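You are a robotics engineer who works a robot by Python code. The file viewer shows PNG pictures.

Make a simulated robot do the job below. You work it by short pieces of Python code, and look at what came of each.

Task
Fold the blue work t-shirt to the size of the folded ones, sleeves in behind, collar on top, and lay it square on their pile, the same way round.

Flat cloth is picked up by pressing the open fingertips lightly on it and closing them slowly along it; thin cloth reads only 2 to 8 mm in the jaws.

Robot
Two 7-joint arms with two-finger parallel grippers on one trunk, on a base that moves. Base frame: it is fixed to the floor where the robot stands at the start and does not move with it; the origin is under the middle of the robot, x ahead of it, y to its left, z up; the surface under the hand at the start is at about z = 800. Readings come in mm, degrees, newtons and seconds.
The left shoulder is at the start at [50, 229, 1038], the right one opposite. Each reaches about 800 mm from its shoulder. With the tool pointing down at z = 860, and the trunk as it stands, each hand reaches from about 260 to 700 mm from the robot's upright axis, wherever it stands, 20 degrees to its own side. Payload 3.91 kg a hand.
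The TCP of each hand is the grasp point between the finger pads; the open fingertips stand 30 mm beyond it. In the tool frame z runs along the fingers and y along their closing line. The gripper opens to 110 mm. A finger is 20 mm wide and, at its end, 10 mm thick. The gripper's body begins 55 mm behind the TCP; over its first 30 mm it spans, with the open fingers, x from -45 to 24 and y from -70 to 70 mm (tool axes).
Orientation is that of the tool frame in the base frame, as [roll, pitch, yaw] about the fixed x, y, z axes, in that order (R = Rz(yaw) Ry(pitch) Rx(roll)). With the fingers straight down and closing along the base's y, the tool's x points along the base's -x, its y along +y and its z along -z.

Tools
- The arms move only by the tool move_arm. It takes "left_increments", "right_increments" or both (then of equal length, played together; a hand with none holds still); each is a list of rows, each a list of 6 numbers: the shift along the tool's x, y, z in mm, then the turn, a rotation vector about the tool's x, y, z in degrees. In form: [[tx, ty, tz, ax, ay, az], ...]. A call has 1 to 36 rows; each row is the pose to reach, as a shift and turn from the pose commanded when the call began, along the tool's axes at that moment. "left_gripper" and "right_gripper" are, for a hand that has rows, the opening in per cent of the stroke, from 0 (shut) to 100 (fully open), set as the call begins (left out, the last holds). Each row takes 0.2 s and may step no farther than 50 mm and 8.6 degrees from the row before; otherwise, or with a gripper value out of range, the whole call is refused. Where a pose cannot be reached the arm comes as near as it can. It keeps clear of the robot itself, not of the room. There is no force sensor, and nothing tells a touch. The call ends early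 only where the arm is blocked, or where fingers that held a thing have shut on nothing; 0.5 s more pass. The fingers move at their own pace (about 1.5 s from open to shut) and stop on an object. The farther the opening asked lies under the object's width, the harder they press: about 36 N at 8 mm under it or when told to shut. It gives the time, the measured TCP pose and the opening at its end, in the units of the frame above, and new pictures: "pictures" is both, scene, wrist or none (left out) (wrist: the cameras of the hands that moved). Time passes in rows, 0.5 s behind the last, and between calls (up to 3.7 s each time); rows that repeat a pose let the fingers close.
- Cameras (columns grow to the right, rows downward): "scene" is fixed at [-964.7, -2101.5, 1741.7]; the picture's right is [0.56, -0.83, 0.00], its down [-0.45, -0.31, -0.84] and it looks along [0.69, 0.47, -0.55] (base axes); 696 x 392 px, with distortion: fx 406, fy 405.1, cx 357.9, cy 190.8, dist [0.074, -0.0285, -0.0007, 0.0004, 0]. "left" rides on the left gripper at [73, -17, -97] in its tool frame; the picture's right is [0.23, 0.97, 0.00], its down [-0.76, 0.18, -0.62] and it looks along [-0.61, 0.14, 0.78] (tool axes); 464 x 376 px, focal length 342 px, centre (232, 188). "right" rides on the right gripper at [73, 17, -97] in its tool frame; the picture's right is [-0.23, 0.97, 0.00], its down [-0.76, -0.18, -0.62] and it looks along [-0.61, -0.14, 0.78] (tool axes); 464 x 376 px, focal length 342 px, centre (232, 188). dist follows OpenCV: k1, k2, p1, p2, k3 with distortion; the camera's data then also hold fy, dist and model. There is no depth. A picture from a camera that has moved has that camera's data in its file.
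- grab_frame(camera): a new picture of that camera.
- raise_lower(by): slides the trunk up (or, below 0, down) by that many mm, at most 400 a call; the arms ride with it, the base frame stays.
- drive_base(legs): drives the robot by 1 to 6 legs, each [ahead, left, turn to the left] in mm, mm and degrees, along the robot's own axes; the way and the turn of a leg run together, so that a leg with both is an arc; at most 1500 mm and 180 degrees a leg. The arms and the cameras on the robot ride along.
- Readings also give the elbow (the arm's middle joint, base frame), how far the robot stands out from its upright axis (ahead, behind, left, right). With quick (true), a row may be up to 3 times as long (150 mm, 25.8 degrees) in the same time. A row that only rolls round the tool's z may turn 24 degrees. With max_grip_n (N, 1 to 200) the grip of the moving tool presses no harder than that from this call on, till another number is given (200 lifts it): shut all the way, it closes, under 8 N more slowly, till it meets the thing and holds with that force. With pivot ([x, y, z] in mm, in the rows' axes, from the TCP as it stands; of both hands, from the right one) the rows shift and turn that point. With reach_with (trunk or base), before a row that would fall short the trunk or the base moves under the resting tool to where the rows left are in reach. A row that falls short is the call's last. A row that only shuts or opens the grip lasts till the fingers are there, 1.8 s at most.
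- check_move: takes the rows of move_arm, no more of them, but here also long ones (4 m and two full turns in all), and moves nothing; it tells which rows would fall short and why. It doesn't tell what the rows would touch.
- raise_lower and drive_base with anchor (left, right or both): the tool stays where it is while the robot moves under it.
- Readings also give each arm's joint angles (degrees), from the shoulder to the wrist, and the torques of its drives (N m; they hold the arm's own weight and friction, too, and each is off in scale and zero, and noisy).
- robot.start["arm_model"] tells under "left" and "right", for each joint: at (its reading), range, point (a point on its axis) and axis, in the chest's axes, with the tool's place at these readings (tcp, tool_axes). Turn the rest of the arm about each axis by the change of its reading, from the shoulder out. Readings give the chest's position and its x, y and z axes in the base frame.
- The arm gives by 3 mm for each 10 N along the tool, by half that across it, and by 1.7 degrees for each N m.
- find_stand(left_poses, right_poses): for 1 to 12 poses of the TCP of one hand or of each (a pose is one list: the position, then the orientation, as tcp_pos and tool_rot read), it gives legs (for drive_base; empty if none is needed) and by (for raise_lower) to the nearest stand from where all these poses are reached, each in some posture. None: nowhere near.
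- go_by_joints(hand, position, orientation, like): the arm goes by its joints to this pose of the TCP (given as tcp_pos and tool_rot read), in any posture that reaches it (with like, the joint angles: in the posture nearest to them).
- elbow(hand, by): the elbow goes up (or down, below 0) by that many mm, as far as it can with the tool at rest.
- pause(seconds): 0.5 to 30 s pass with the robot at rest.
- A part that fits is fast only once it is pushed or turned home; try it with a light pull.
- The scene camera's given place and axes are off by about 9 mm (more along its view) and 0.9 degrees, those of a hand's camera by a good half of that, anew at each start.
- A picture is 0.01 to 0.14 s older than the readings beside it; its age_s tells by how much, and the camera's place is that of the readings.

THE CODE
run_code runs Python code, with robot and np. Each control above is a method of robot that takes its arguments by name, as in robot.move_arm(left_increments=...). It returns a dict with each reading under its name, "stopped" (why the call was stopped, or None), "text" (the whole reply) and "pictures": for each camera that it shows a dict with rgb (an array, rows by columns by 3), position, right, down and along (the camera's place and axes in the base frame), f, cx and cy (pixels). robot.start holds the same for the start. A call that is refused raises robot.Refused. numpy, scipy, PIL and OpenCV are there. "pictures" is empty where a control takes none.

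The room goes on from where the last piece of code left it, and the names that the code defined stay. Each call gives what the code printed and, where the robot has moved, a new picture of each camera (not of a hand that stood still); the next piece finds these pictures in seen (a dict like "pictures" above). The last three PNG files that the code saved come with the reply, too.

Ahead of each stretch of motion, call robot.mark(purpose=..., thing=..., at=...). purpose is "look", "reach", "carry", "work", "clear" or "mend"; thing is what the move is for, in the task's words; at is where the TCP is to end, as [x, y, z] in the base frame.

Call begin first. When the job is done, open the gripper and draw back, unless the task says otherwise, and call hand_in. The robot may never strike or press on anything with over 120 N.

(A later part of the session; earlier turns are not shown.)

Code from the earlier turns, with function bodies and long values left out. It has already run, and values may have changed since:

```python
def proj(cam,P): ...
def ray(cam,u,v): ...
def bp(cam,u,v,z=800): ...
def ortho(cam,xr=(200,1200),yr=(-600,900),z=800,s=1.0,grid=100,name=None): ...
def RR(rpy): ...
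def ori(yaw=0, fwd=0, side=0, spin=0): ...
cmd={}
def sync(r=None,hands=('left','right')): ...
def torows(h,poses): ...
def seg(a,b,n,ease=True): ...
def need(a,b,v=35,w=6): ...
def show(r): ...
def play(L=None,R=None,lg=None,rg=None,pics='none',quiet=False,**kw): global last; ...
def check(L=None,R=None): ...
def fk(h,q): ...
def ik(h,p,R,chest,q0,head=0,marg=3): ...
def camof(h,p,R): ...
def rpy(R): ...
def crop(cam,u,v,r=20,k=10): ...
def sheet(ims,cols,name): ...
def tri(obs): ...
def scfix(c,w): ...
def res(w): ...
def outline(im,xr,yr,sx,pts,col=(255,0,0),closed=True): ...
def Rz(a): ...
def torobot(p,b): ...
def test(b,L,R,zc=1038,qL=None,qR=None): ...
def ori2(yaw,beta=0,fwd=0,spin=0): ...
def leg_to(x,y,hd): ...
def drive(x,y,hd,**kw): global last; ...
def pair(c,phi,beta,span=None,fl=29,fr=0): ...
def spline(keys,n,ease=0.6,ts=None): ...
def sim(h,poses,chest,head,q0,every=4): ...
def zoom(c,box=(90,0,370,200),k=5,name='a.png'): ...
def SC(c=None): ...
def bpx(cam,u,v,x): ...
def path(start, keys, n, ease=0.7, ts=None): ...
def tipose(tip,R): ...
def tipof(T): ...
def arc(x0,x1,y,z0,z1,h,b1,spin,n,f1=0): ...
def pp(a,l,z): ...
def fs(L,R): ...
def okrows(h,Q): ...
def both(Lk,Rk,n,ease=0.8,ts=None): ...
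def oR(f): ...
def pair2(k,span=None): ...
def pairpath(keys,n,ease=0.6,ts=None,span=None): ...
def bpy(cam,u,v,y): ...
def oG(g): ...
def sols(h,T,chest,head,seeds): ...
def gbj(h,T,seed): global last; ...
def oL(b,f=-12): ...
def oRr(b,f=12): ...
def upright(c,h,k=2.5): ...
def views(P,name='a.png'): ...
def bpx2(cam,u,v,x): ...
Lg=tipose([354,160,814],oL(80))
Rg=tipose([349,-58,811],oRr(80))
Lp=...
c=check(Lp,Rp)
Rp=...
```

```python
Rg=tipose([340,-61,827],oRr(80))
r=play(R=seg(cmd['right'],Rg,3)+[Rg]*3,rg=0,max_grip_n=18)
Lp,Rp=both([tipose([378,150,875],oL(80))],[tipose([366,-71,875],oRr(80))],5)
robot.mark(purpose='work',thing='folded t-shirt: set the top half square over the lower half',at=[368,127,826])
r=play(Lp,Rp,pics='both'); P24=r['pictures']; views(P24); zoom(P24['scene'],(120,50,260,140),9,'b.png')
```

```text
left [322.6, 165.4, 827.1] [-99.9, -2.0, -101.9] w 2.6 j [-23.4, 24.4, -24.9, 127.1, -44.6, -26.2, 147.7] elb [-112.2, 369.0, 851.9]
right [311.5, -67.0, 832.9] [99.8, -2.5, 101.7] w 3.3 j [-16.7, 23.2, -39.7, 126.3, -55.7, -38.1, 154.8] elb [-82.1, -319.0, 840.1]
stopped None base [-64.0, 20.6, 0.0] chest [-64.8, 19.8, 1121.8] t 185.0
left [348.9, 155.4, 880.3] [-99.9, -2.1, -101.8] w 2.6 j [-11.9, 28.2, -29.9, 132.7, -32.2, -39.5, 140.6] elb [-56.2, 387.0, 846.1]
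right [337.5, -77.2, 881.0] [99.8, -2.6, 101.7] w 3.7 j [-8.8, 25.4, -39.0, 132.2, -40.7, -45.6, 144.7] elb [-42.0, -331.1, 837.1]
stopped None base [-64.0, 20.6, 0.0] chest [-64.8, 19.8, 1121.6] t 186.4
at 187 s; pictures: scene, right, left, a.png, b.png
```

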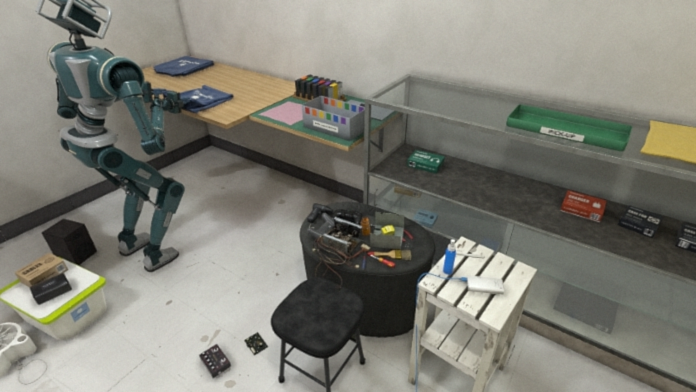

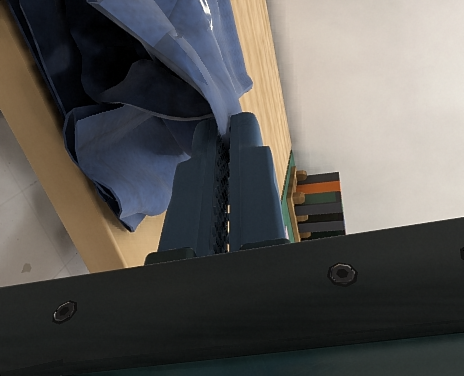

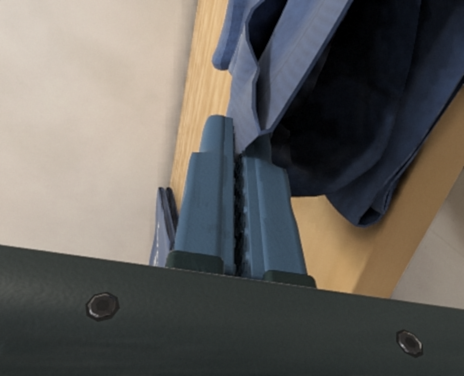

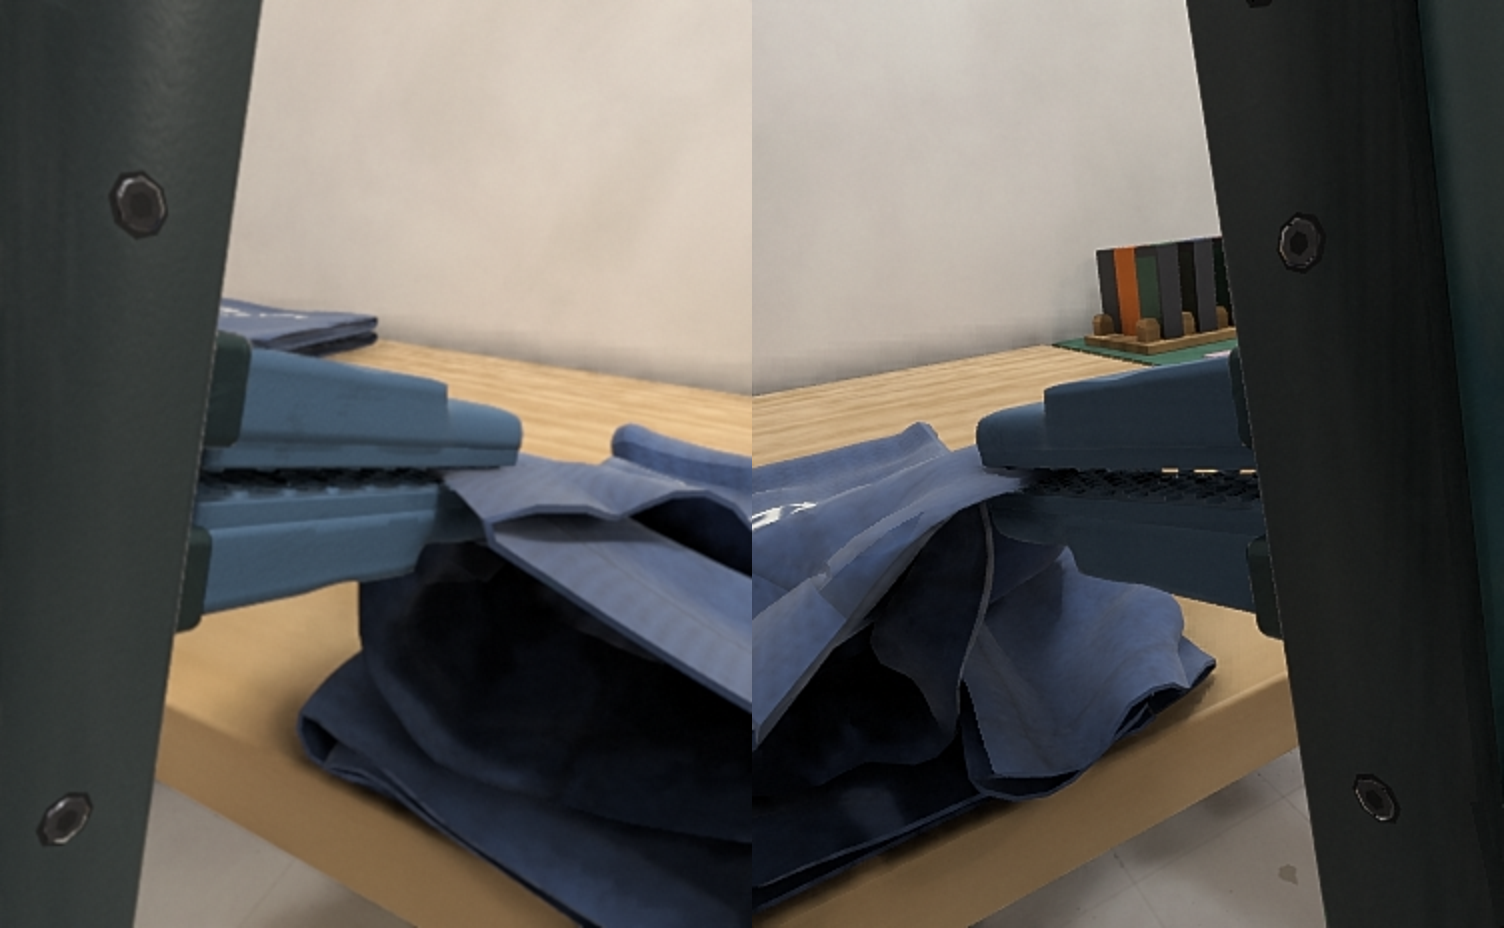

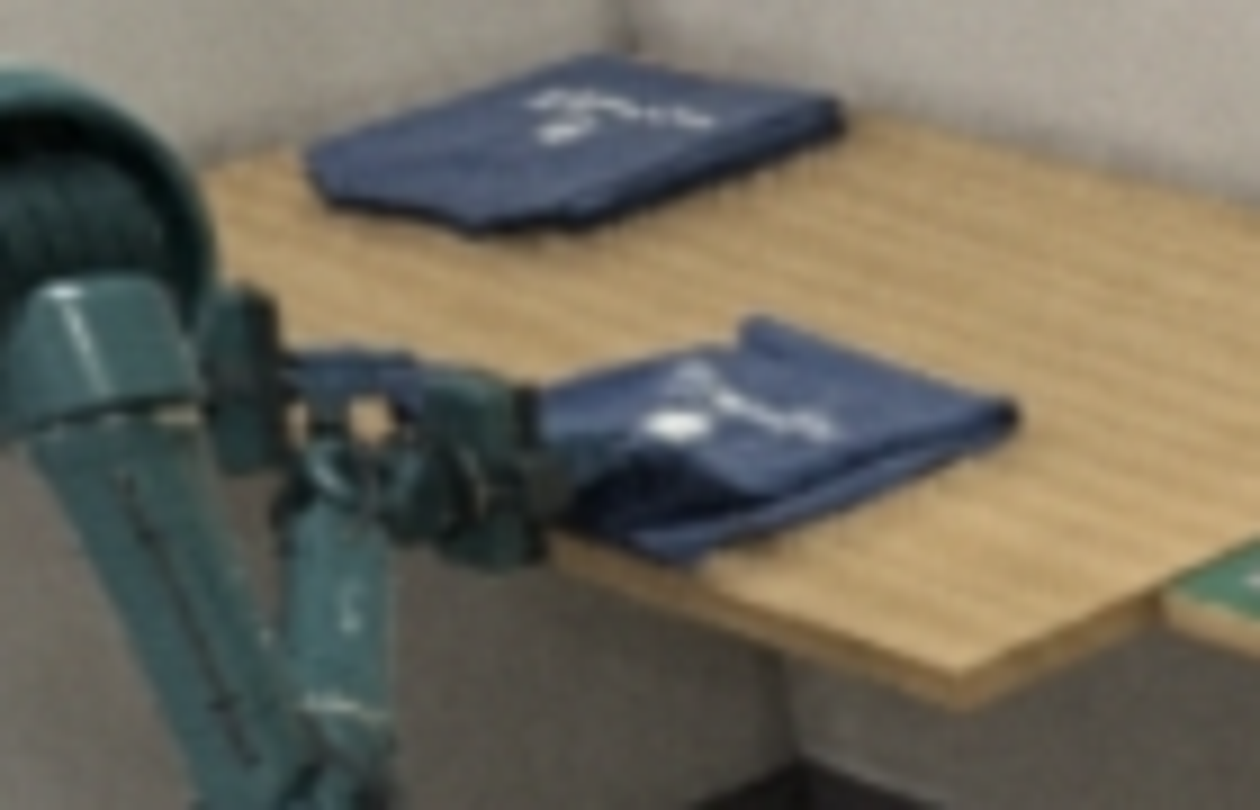

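```python
print('hem L',bp(P24['left'],357,225,808).round(),bp(P24['left'],377,222,802).round(),bp(P24['left'],328,200,812).round())
print('hem R',bp(P24['right'],131,232,803).round(),bp(P24['right'],66,145,802).round(), bp(P24['right'],18,10,802).round())
print('hem L mid',bp(P24['left'],460,100,802).round())
print('table edge',bp(P24['left'],355,290,800).round(),bp(P24['right'],125,262,800).round())
ortho(P24['left'],xr=(300,500),yr=(0,260),z=804,s=3,grid=25,name='b.png');ortho(P24['right'],xr=(300,500),yr=(-200,60),z=804,s=3,grid=25,name='c.png')
```

```text
hem L [364. 178. 808.] [359. 173. 802.] [387. 178. 812.]
hem R [ 372. -118.  803.] [357. -58. 802.] [365.  -3. 802.]
hem L mid [349. 111. 802.]
table edge [355. 211. 800.] [ 361. -130.  800.]
at 187 s; pictures: b.png, c.png
```

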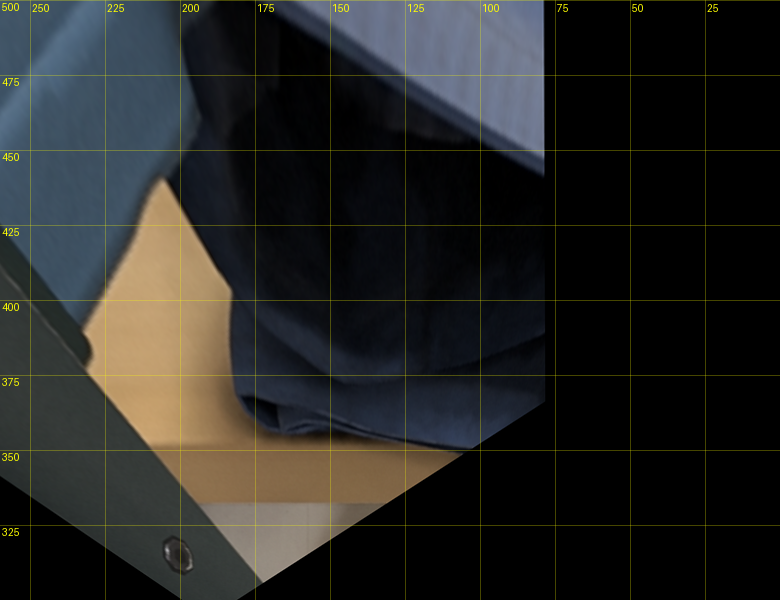

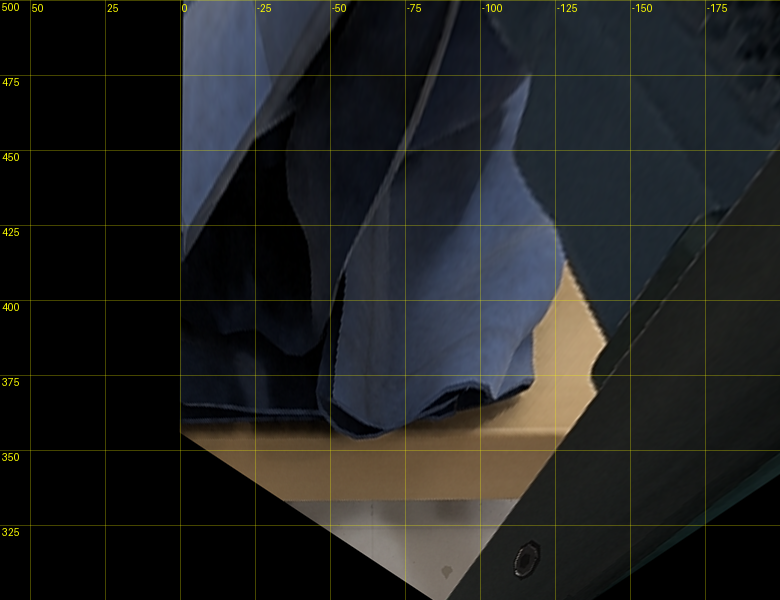

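```python
Lg=tipose([424,139,818],oL(68)); Rg=tipose([416,-82,820],oRr(68))
Lp,Rp=both([tipose([415,140,868],oL(73)),Lg],[tipose([406,-81,868],oRr(73)),Rg],7,ease=1)
c=check(Lp,Rp)
if 'every row' in c['text']:
    r=play(Lp,Rp,pics='both'); views(r['pictures']); print(Lg[0],Rg[0],r['left_joint torques'],r['right_joint torques'])
```

```text
every row is in reach
left [396.9, 144.8, 833.1] [-111.1, -4.1, -101.3] w 2.6 j [0.3, 26.6, -33.5, 121.6, -16.7, -46.5, 135.8] elb [3.0, 378.0, 839.9]
right [388.3, -87.1, 833.4] [111.1, -4.8, 101.1] w 3.7 j [1.4, 26.4, -37.7, 122.3, -20.9, -49.2, 140.3] elb [9.1, -335.9, 839.9]
stopped None base [-64.0, 20.6, 0.0] chest [-65.7, 19.9, 1122.4] t 188.6
[396.79232012 145.23735072 828.99261622] [388.79232012 -88.23735072 830.99261622] [1.73, 3.66, 0.98, 2.07, 0.61, -0.31, -0.13] [3.54, 0.7, 1.16, 4.41, -0.04, 0.1, 0.1]
at 189 s; pictures: scene, right, left, a.png
```

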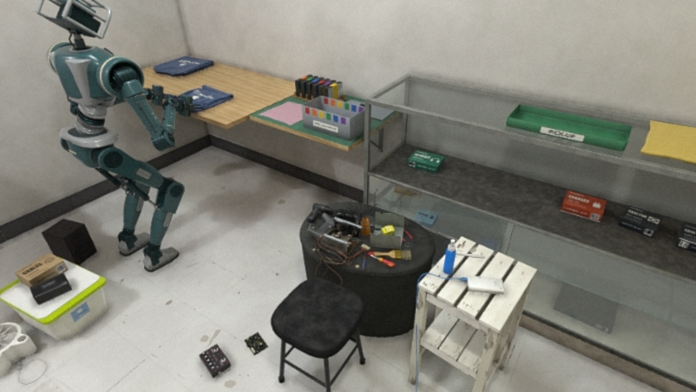

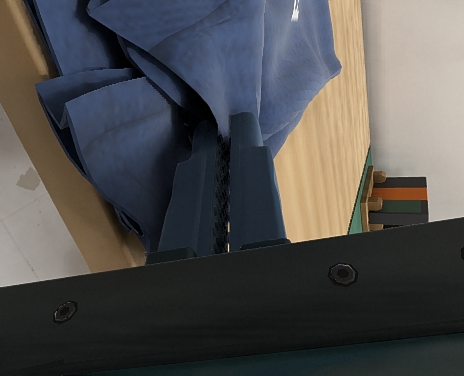

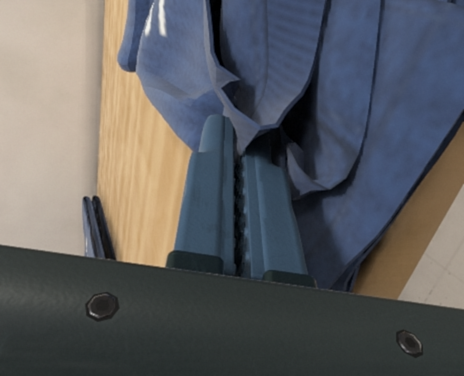

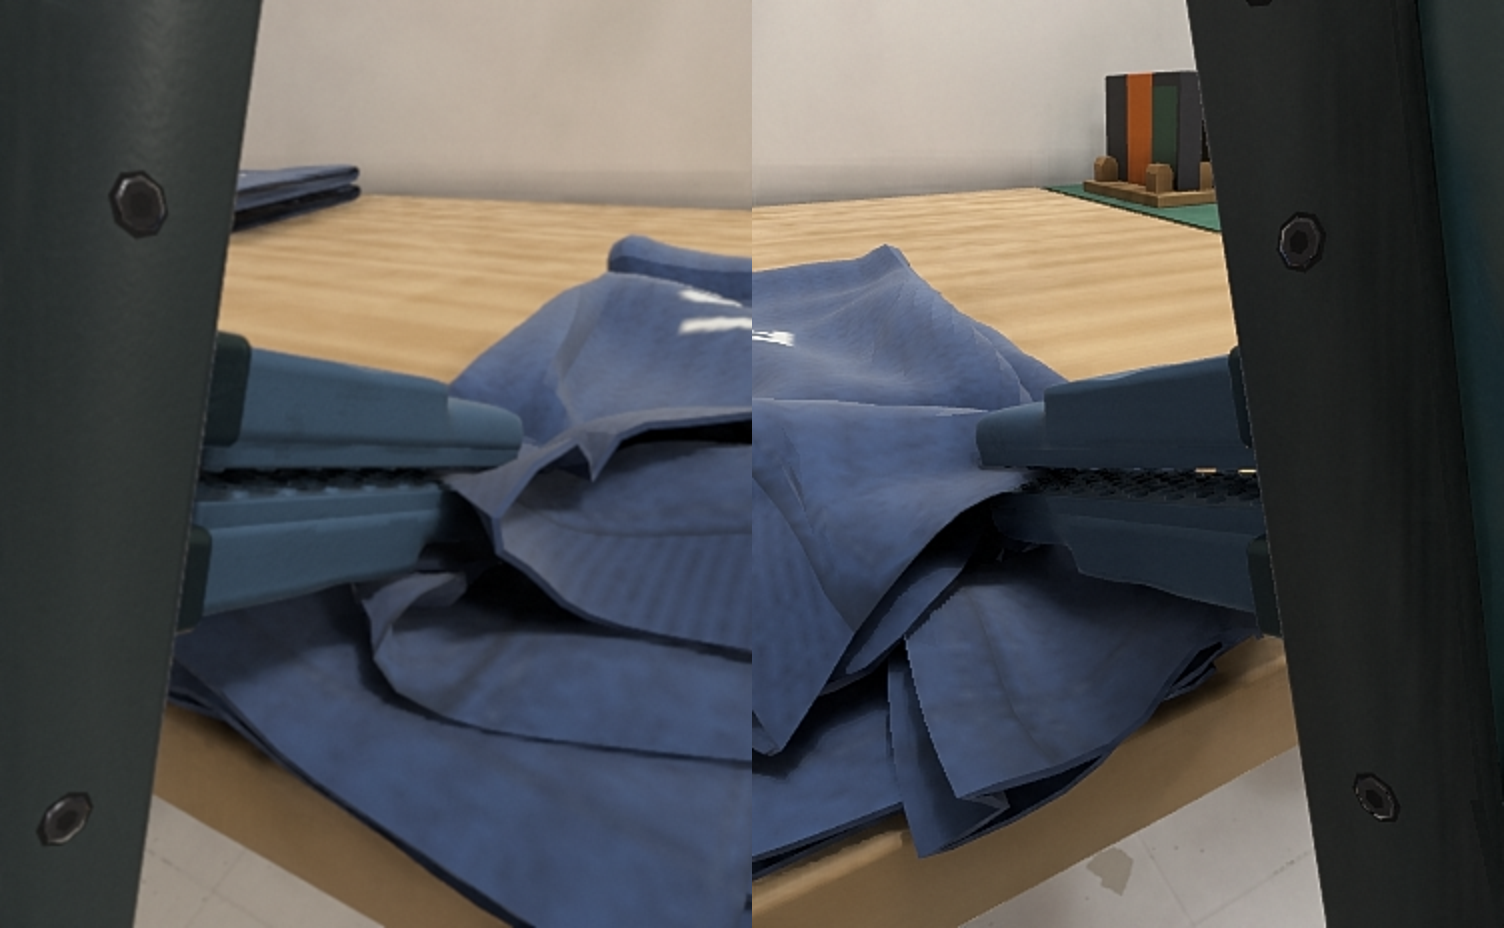

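```python
Lp,Rp=both([tipose([405,139,820],oL(68)),tipose([384,139,820],oL(68)),tipose([378,139,842],oL(70)),tipose([350,139,842],oL(76)),tipose([345,139,832],oL(78))],
           [tipose([397,-82,820],oRr(68)),tipose([376,-82,820],oRr(68)),tipose([370,-82,842],oRr(70)),tipose([342,-82,842],oRr(76)),tipose([337,-82,832],oRr(78))],13,ease=0.3,ts=[0,2.5,5.5,8,11,13])
c=check(Lp,Rp)
if 'every row' in c['text']:
    r=play(Lp,Rp,pics='both'); P25=r['pictures']; views(P25); zoom(P25['scene'],(120,50,260,140),9,'b.png')
```

```text
every row is in reach
left [316.2, 145.0, 837.8] [-102.2, -2.2, -101.8] w 2.6 j [-20.4, 25.3, -30.7, 130.2, -42.2, -34.5, 144.9] elb [-97.9, 372.1, 849.0]
right [308.5, -87.6, 838.7] [102.1, -2.9, 101.6] w 3.7 j [-17.7, 26.8, -37.2, 130.2, -48.4, -39.6, 151.4] elb [-83.9, -337.9, 848.0]
stopped None base [-64.0, 20.6, 0.0] chest [-64.7, 19.8, 1122.0] t 193.5
at 193 s; pictures: scene, right, left, a.png, b.png
```

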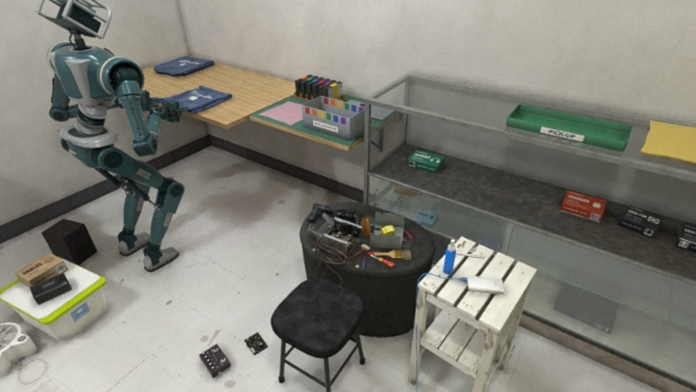

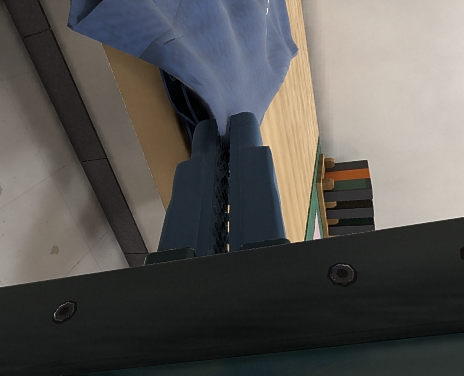

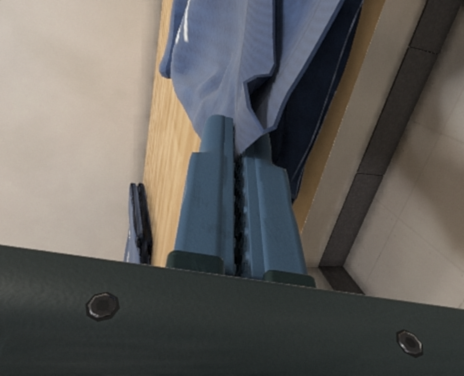

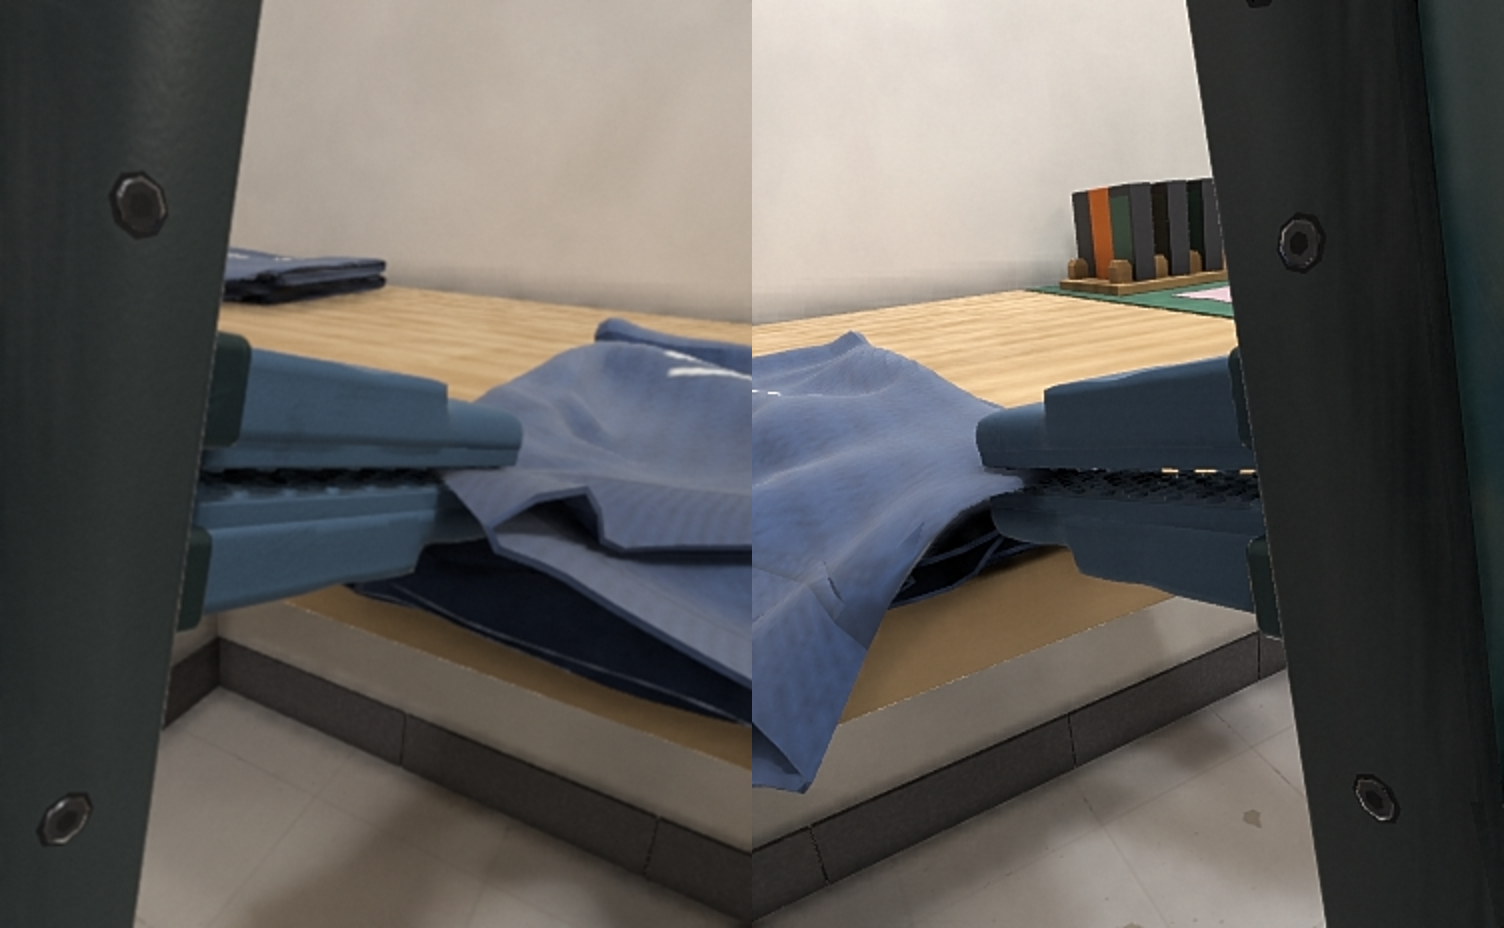

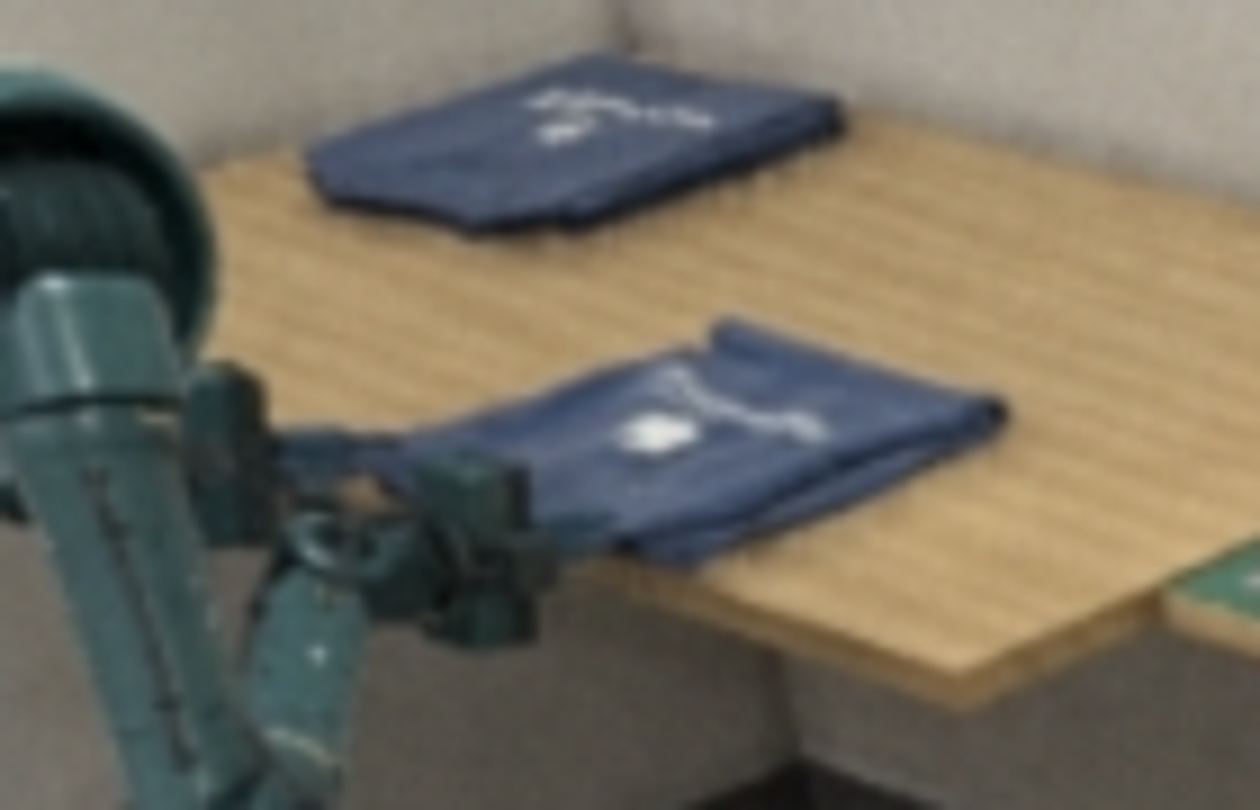

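```python
Lg=tipose([400,139,815],oL(50)); Rg=tipose([414,-80,816],oRr(50))
Lp,Rp=both([tipose([385,139,848],oL(62)),Lg],[tipose([392,-81,850],oRr(62)),Rg],7,ease=1)
c=check(Lp,Rp)
if 'every row' in c['text']:
    robot.mark(purpose='work',thing='folded t-shirt: slide its hem over the table edge',at=[355,-85,835])
    r=play(Lp,Rp,pics='both'); views(r['pictures']); print(Lg[0],Rg[0])
```

```text
every row is in reach
left [377.1, 145.0, 838.0] [-129.2, -7.7, -99.3] w 2.6 j [7.4, 27.4, -33.2, 127.1, 4.3, -70.0, 130.2] elb [36.9, 382.0, 847.0]
right [390.9, -85.5, 840.3] [128.9, -8.0, 99.0] w 3.7 j [11.5, 25.2, -36.5, 124.1, 2.7, -71.1, 132.4] elb [58.8, -329.9, 845.9]
stopped None base [-64.1, 20.6, 0.0] chest [-66.0, 19.8, 1123.0] t 195.1
[377.52086398 145.23735072 833.86223475] [391.52086398 -86.23735072 834.86223475]
at 195 s; pictures: scene, right, left, a.png
```

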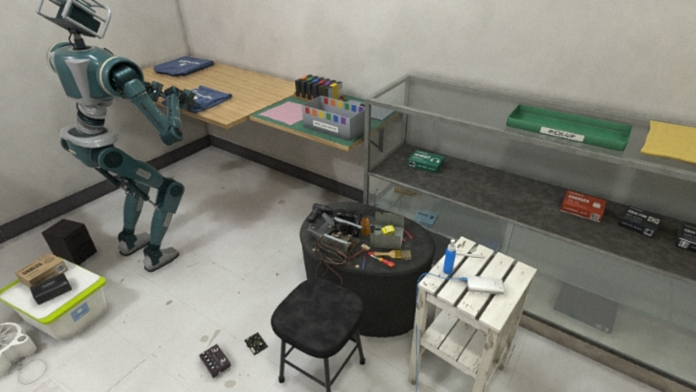

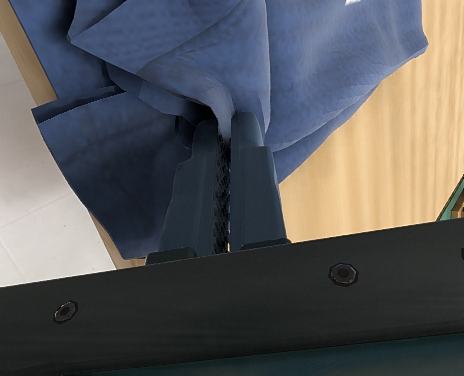

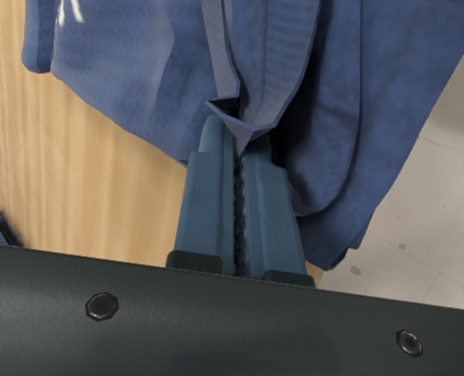

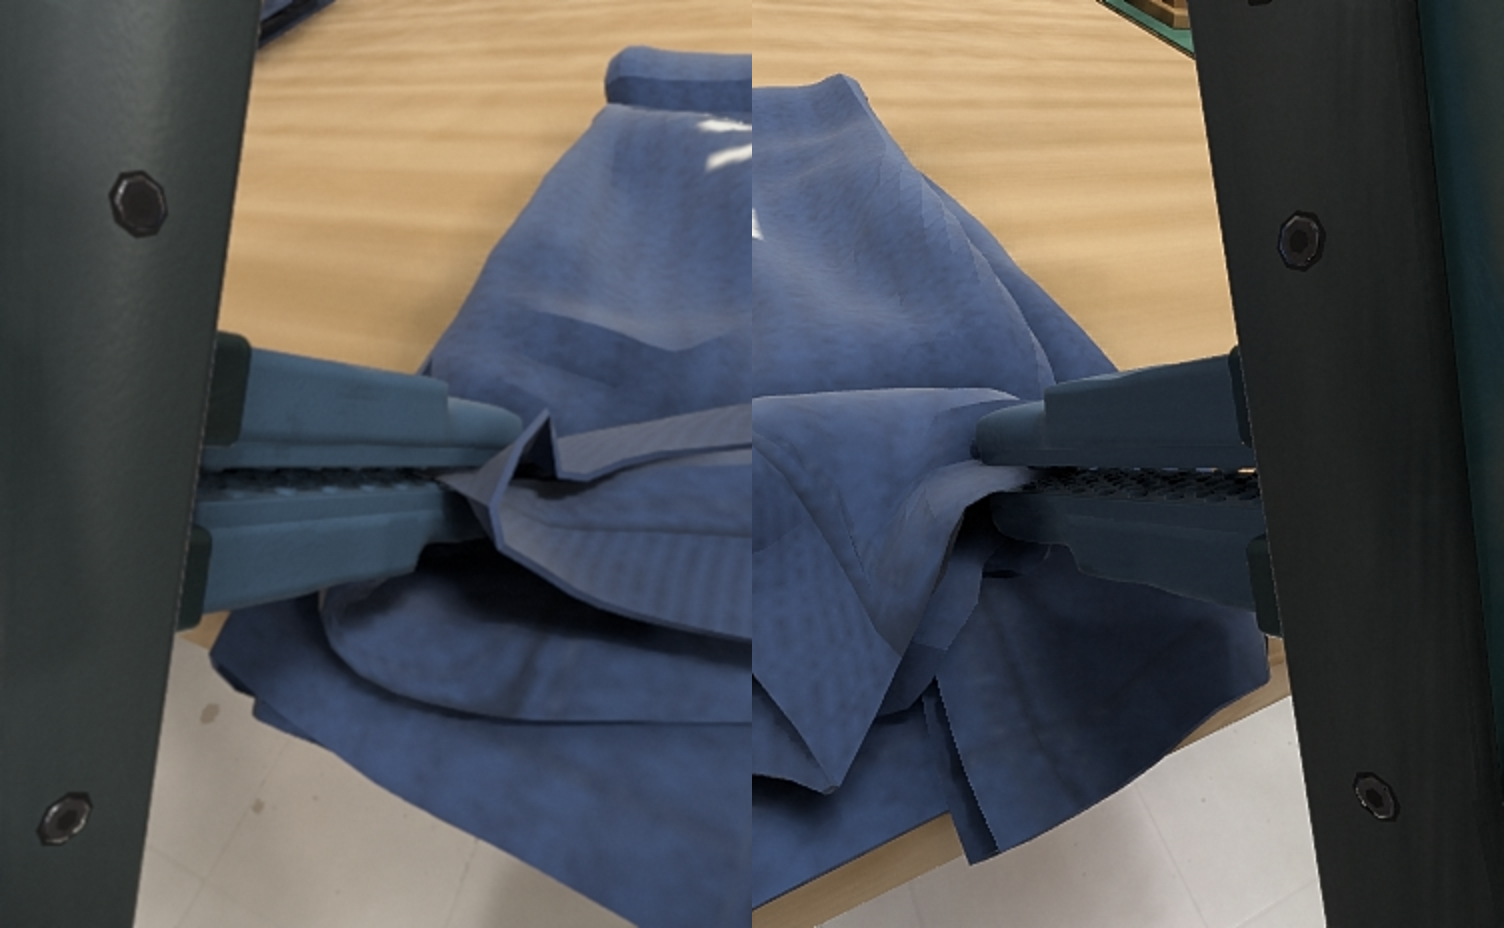

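```python
Lp,Rp=both([tipose([386,139,816],oL(50))],[tipose([376,-80,817],oRr(50))],6)
c=check(Lp,Rp)
if 'every row' in c['text']:
    r=play(Lp,Rp,pics='both'); P26=r['pictures']; views(P26); zoom(P26['scene'],(120,50,260,140),9,'b.png')
```

```text
every row is in reach
left [364.6, 144.7, 838.1] [-129.2, -7.6, -99.2] w 2.6 j [5.3, 27.8, -33.3, 129.5, 2.7, -70.6, 130.7] elb [27.0, 383.9, 846.1]
right [354.2, -85.1, 837.6] [129.4, -8.0, 99.0] w 3.7 j [6.4, 27.0, -37.8, 130.4, -0.9, -72.9, 134.5] elb [33.1, -338.9, 843.9]
stopped None base [-64.0, 20.6, 0.0] chest [-64.8, 20.0, 1122.0] t 197.1
at 197 s; pictures: scene, right, left, a.png, b.png
```

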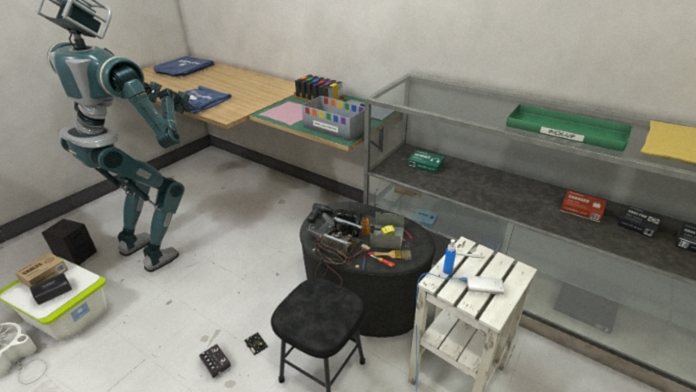

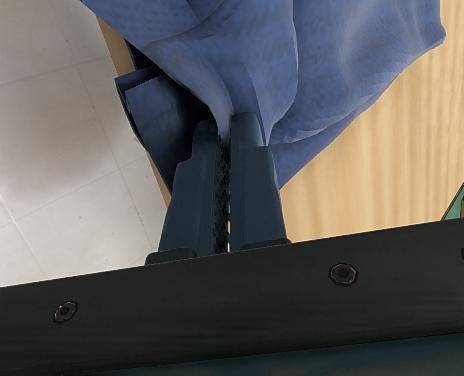

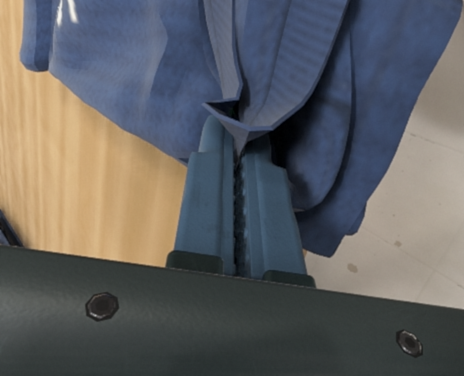

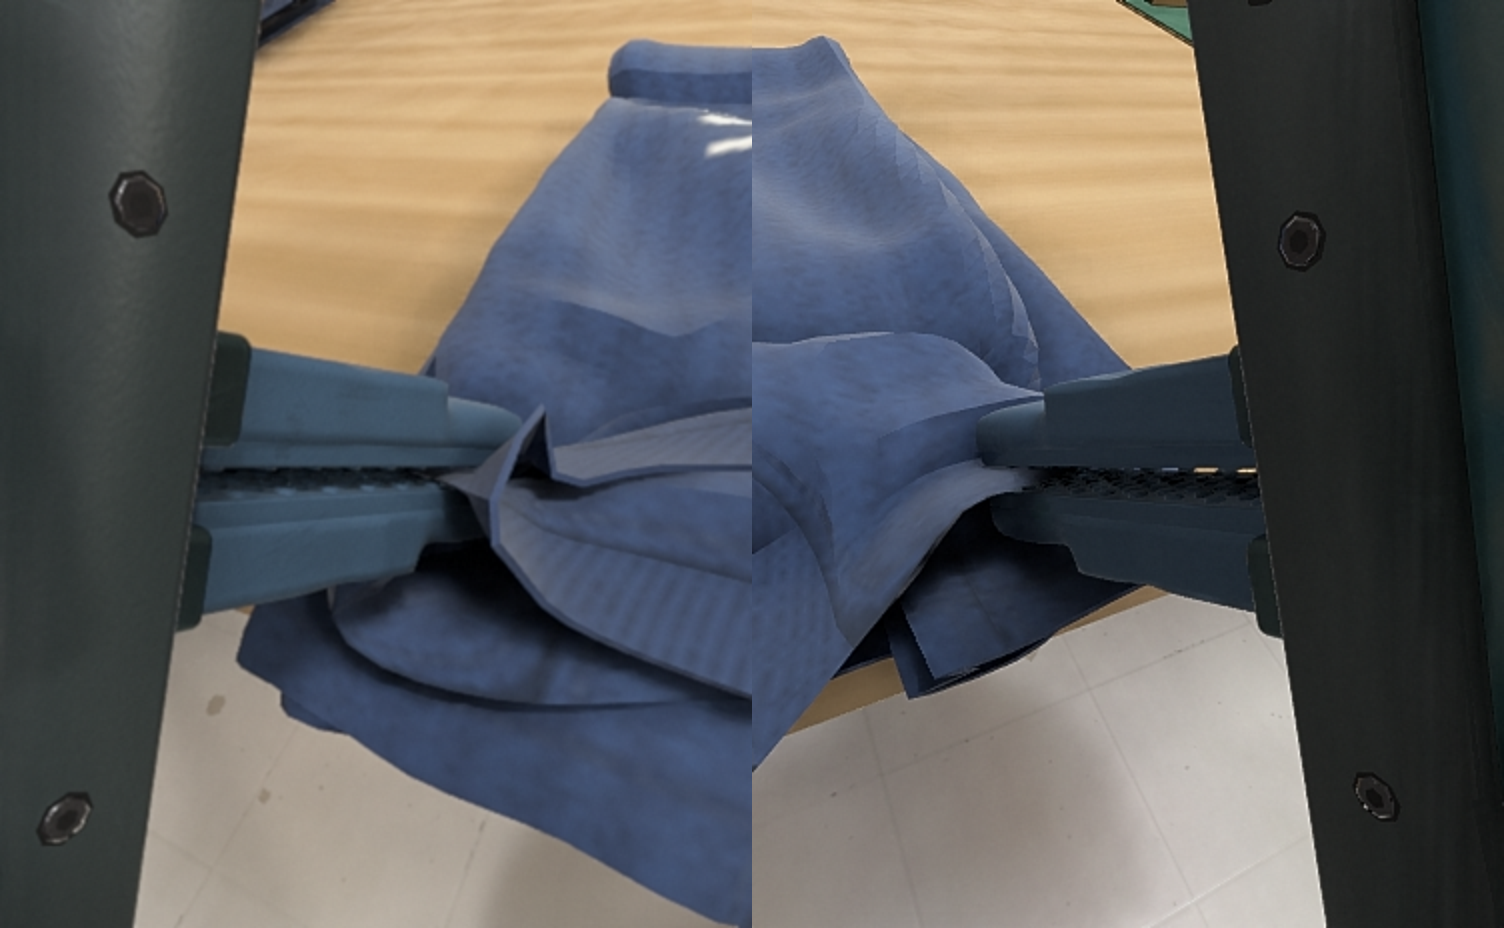

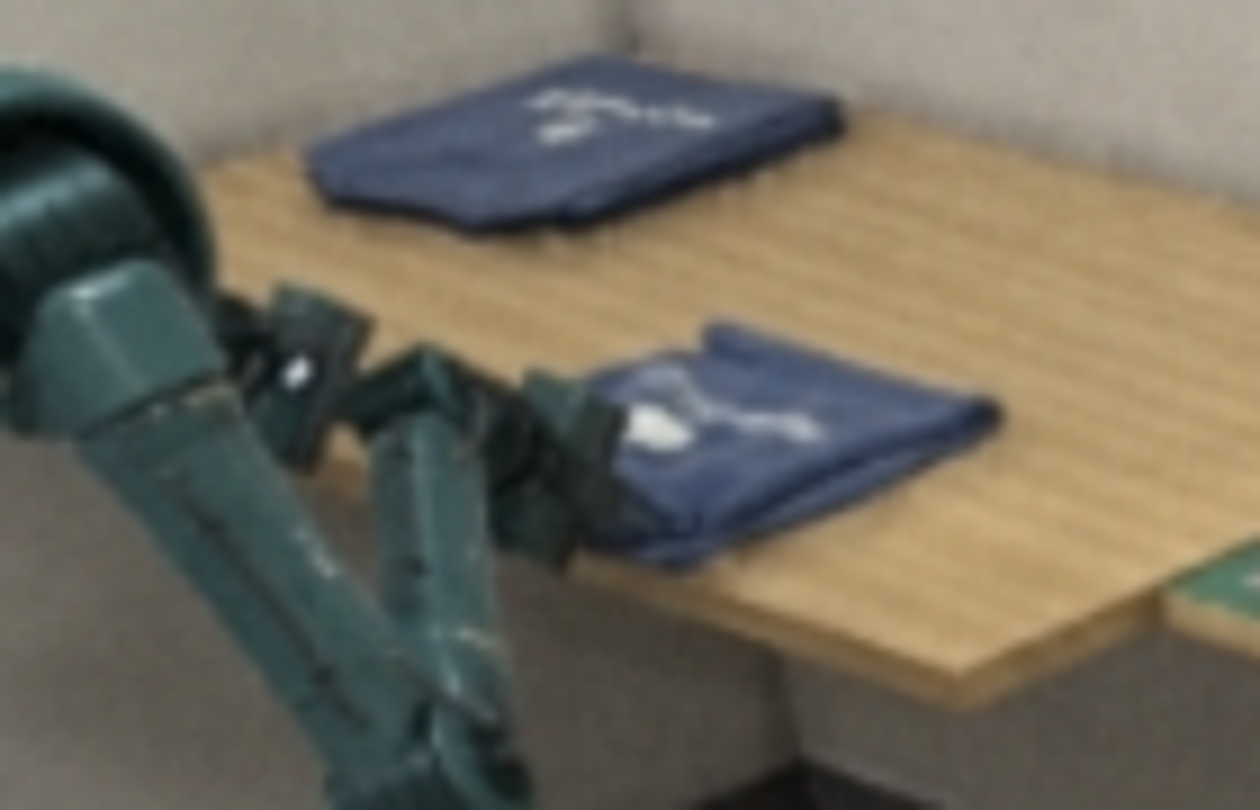

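```python
Lp,Rp=both([tipose([376,139,840],oL(58)),tipose([346,139,838],oL(74)),tipose([340,139,826],oL(78))],[tipose([370,-82,840],oRr(58)),tipose([354,-83,838],oRr(74)),tipose([350,-83,826],oRr(78))],7)
c=check(Lp,Rp)
if 'every row' in c['text']:
    robot.mark(purpose='work',thing='folded t-shirt: lay the shoulders level with the hem',at=Lp[-1][0].round().tolist())
    r=play(Lp,Rp)
    Lp,Rp=both([tipose([334,139,830],oL(78)),tipose([310,136,826],oL(74)),tipose([308,135,808],oL(71))],[tipose([344,-83,830],oRr(78)),tipose([314,-83,826],oRr(74)),tipose([312,-83,808],oRr(71))],8,ease=0.2,ts=[0,1.5,4,8])
    c=check(Lp,Rp)
    if 'every row' in c['text']:
        robot.mark(purpose='reach',thing='folded t-shirt: all layers at the collar end',at=[330,140,815])
        r=play(Lp,Rp,lg=100,rg=100,pics='both'); P27=r['pictures']; views(P27); zoom(P27['scene'],(120,50,260,140),9,'b.png')
```

```text
every row is in reach
left [311.4, 144.7, 832.2] [-101.9, -2.5, -101.7] w 2.6 j [-21.6, 25.3, -30.9, 129.5, -45.4, -33.3, 147.8] elb [-104.1, 372.1, 851.0]
right [321.0, -88.3, 832.4] [102.0, -2.9, 101.7] w 3.3 j [-16.3, 25.8, -36.0, 127.8, -47.0, -37.8, 150.9] elb [-78.2, -333.7, 845.1]
stopped None base [-64.0, 20.6, 0.0] chest [-64.6, 20.0, 1121.8] t 199.0
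every row is in reach
left [280.5, 140.9, 818.1] [-108.8, -3.9, -101.2] w 109.9 j [-24.9, 27.1, -33.4, 133.1, -41.3, -39.3, 145.1] elb [-118.9, 380.1, 860.1]
right [284.5, -88.4, 818.4] [108.7, -4.4, 101.3] w 109.9 j [-21.0, 27.9, -37.8, 132.2, -43.3, -42.9, 148.4] elb [-99.9, -342.9, 854.8]
stopped None base [-64.0, 20.6, 0.0] chest [-64.4, 20.0, 1121.7] t 201.2
at 201 s; pictures: scene, right, left, a.png, b.png
```

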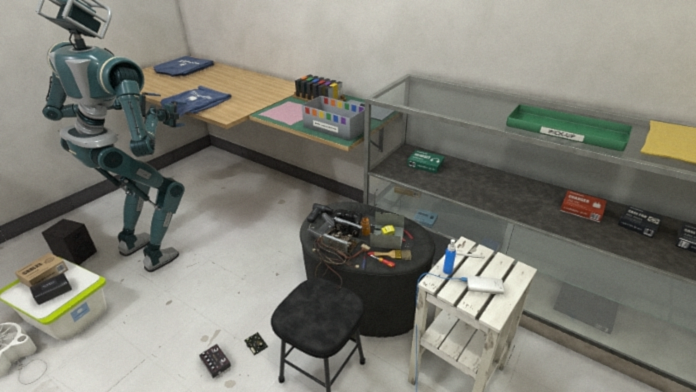

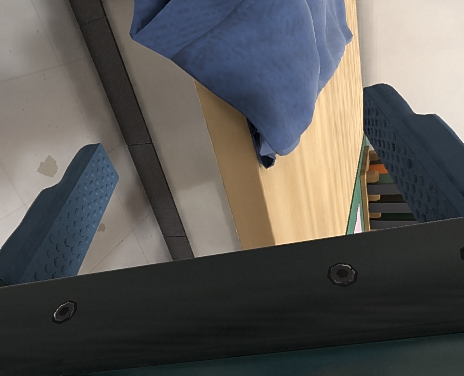

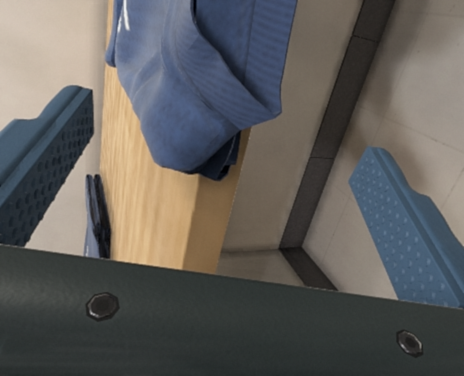

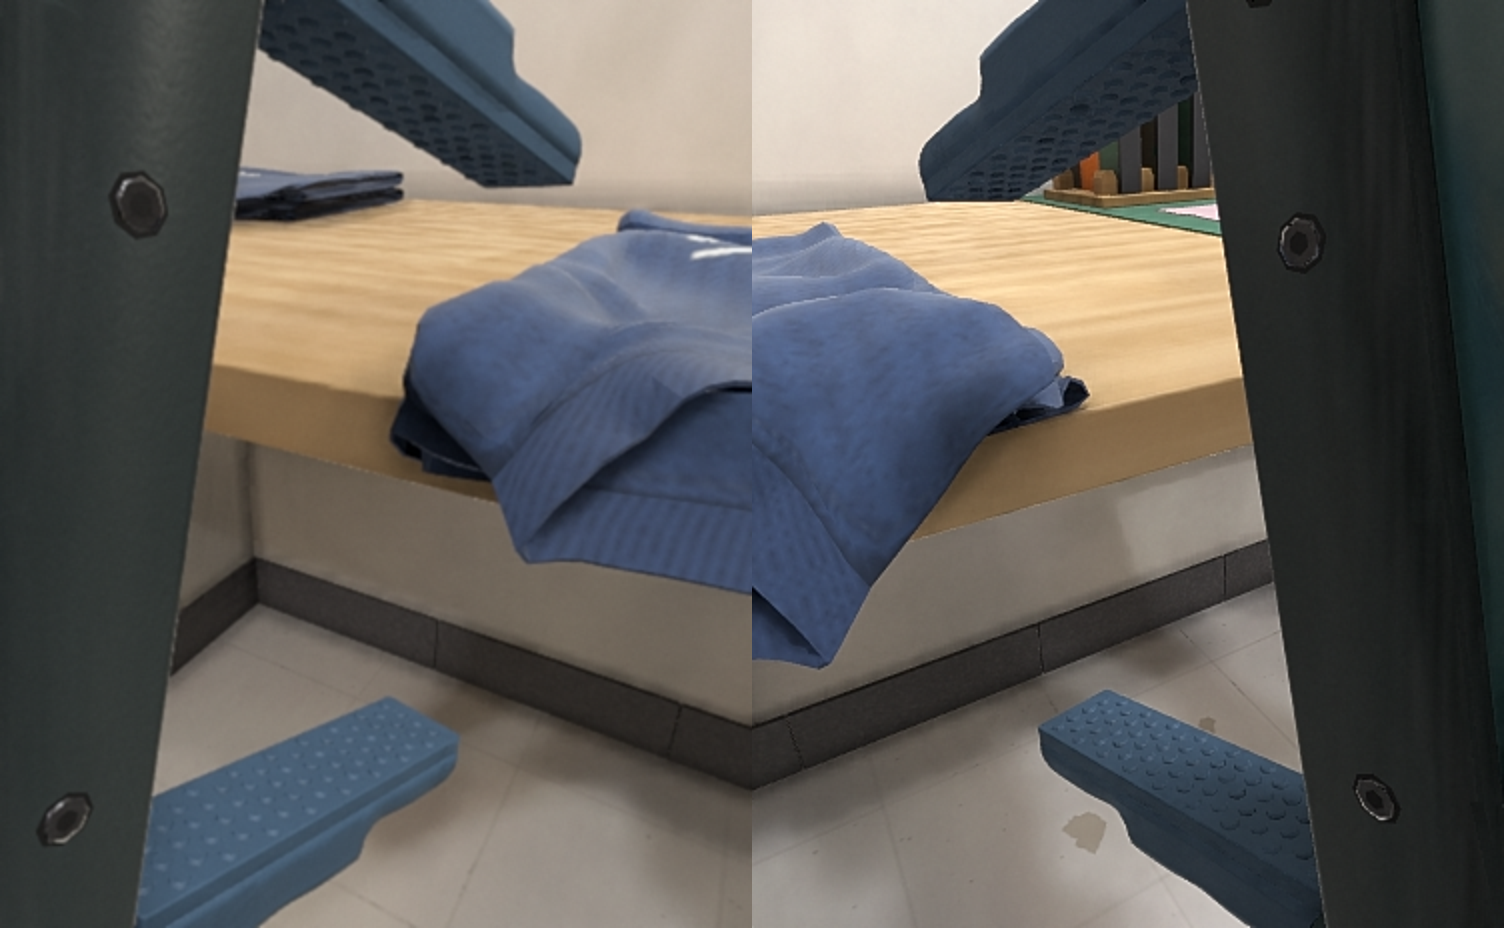

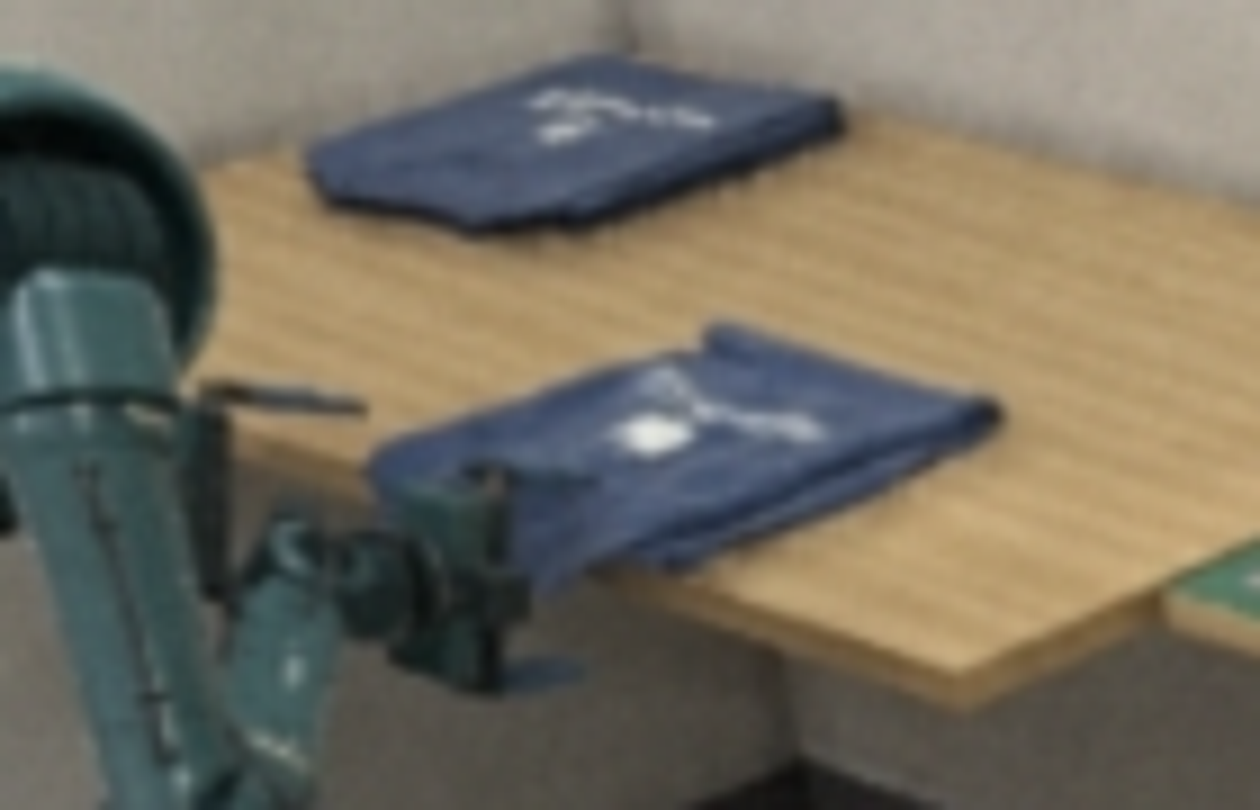

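```python
P={c:robot.grab_frame(camera=c)['pictures'][c] for c in ('scene','left','right')}
print(P['left'].keys())
```

```text
dict_keys(['position', 'right', 'down', 'along', 'f', 'cx', 'cy', 'age_s', 'rgb'])
at 201 s; pictures: none, as the robot has not moved
```

```python
views(P,'a.png')
zoom(P['scene'],(90,0,370,200),5,'b.png')
ortho(SC(P['scene']),xr=(200,1150),yr=(-400,900),z=815,s=1.0,name='c.png')
```

```text
at 201 s; pictures: a.png, b.png, c.png
```

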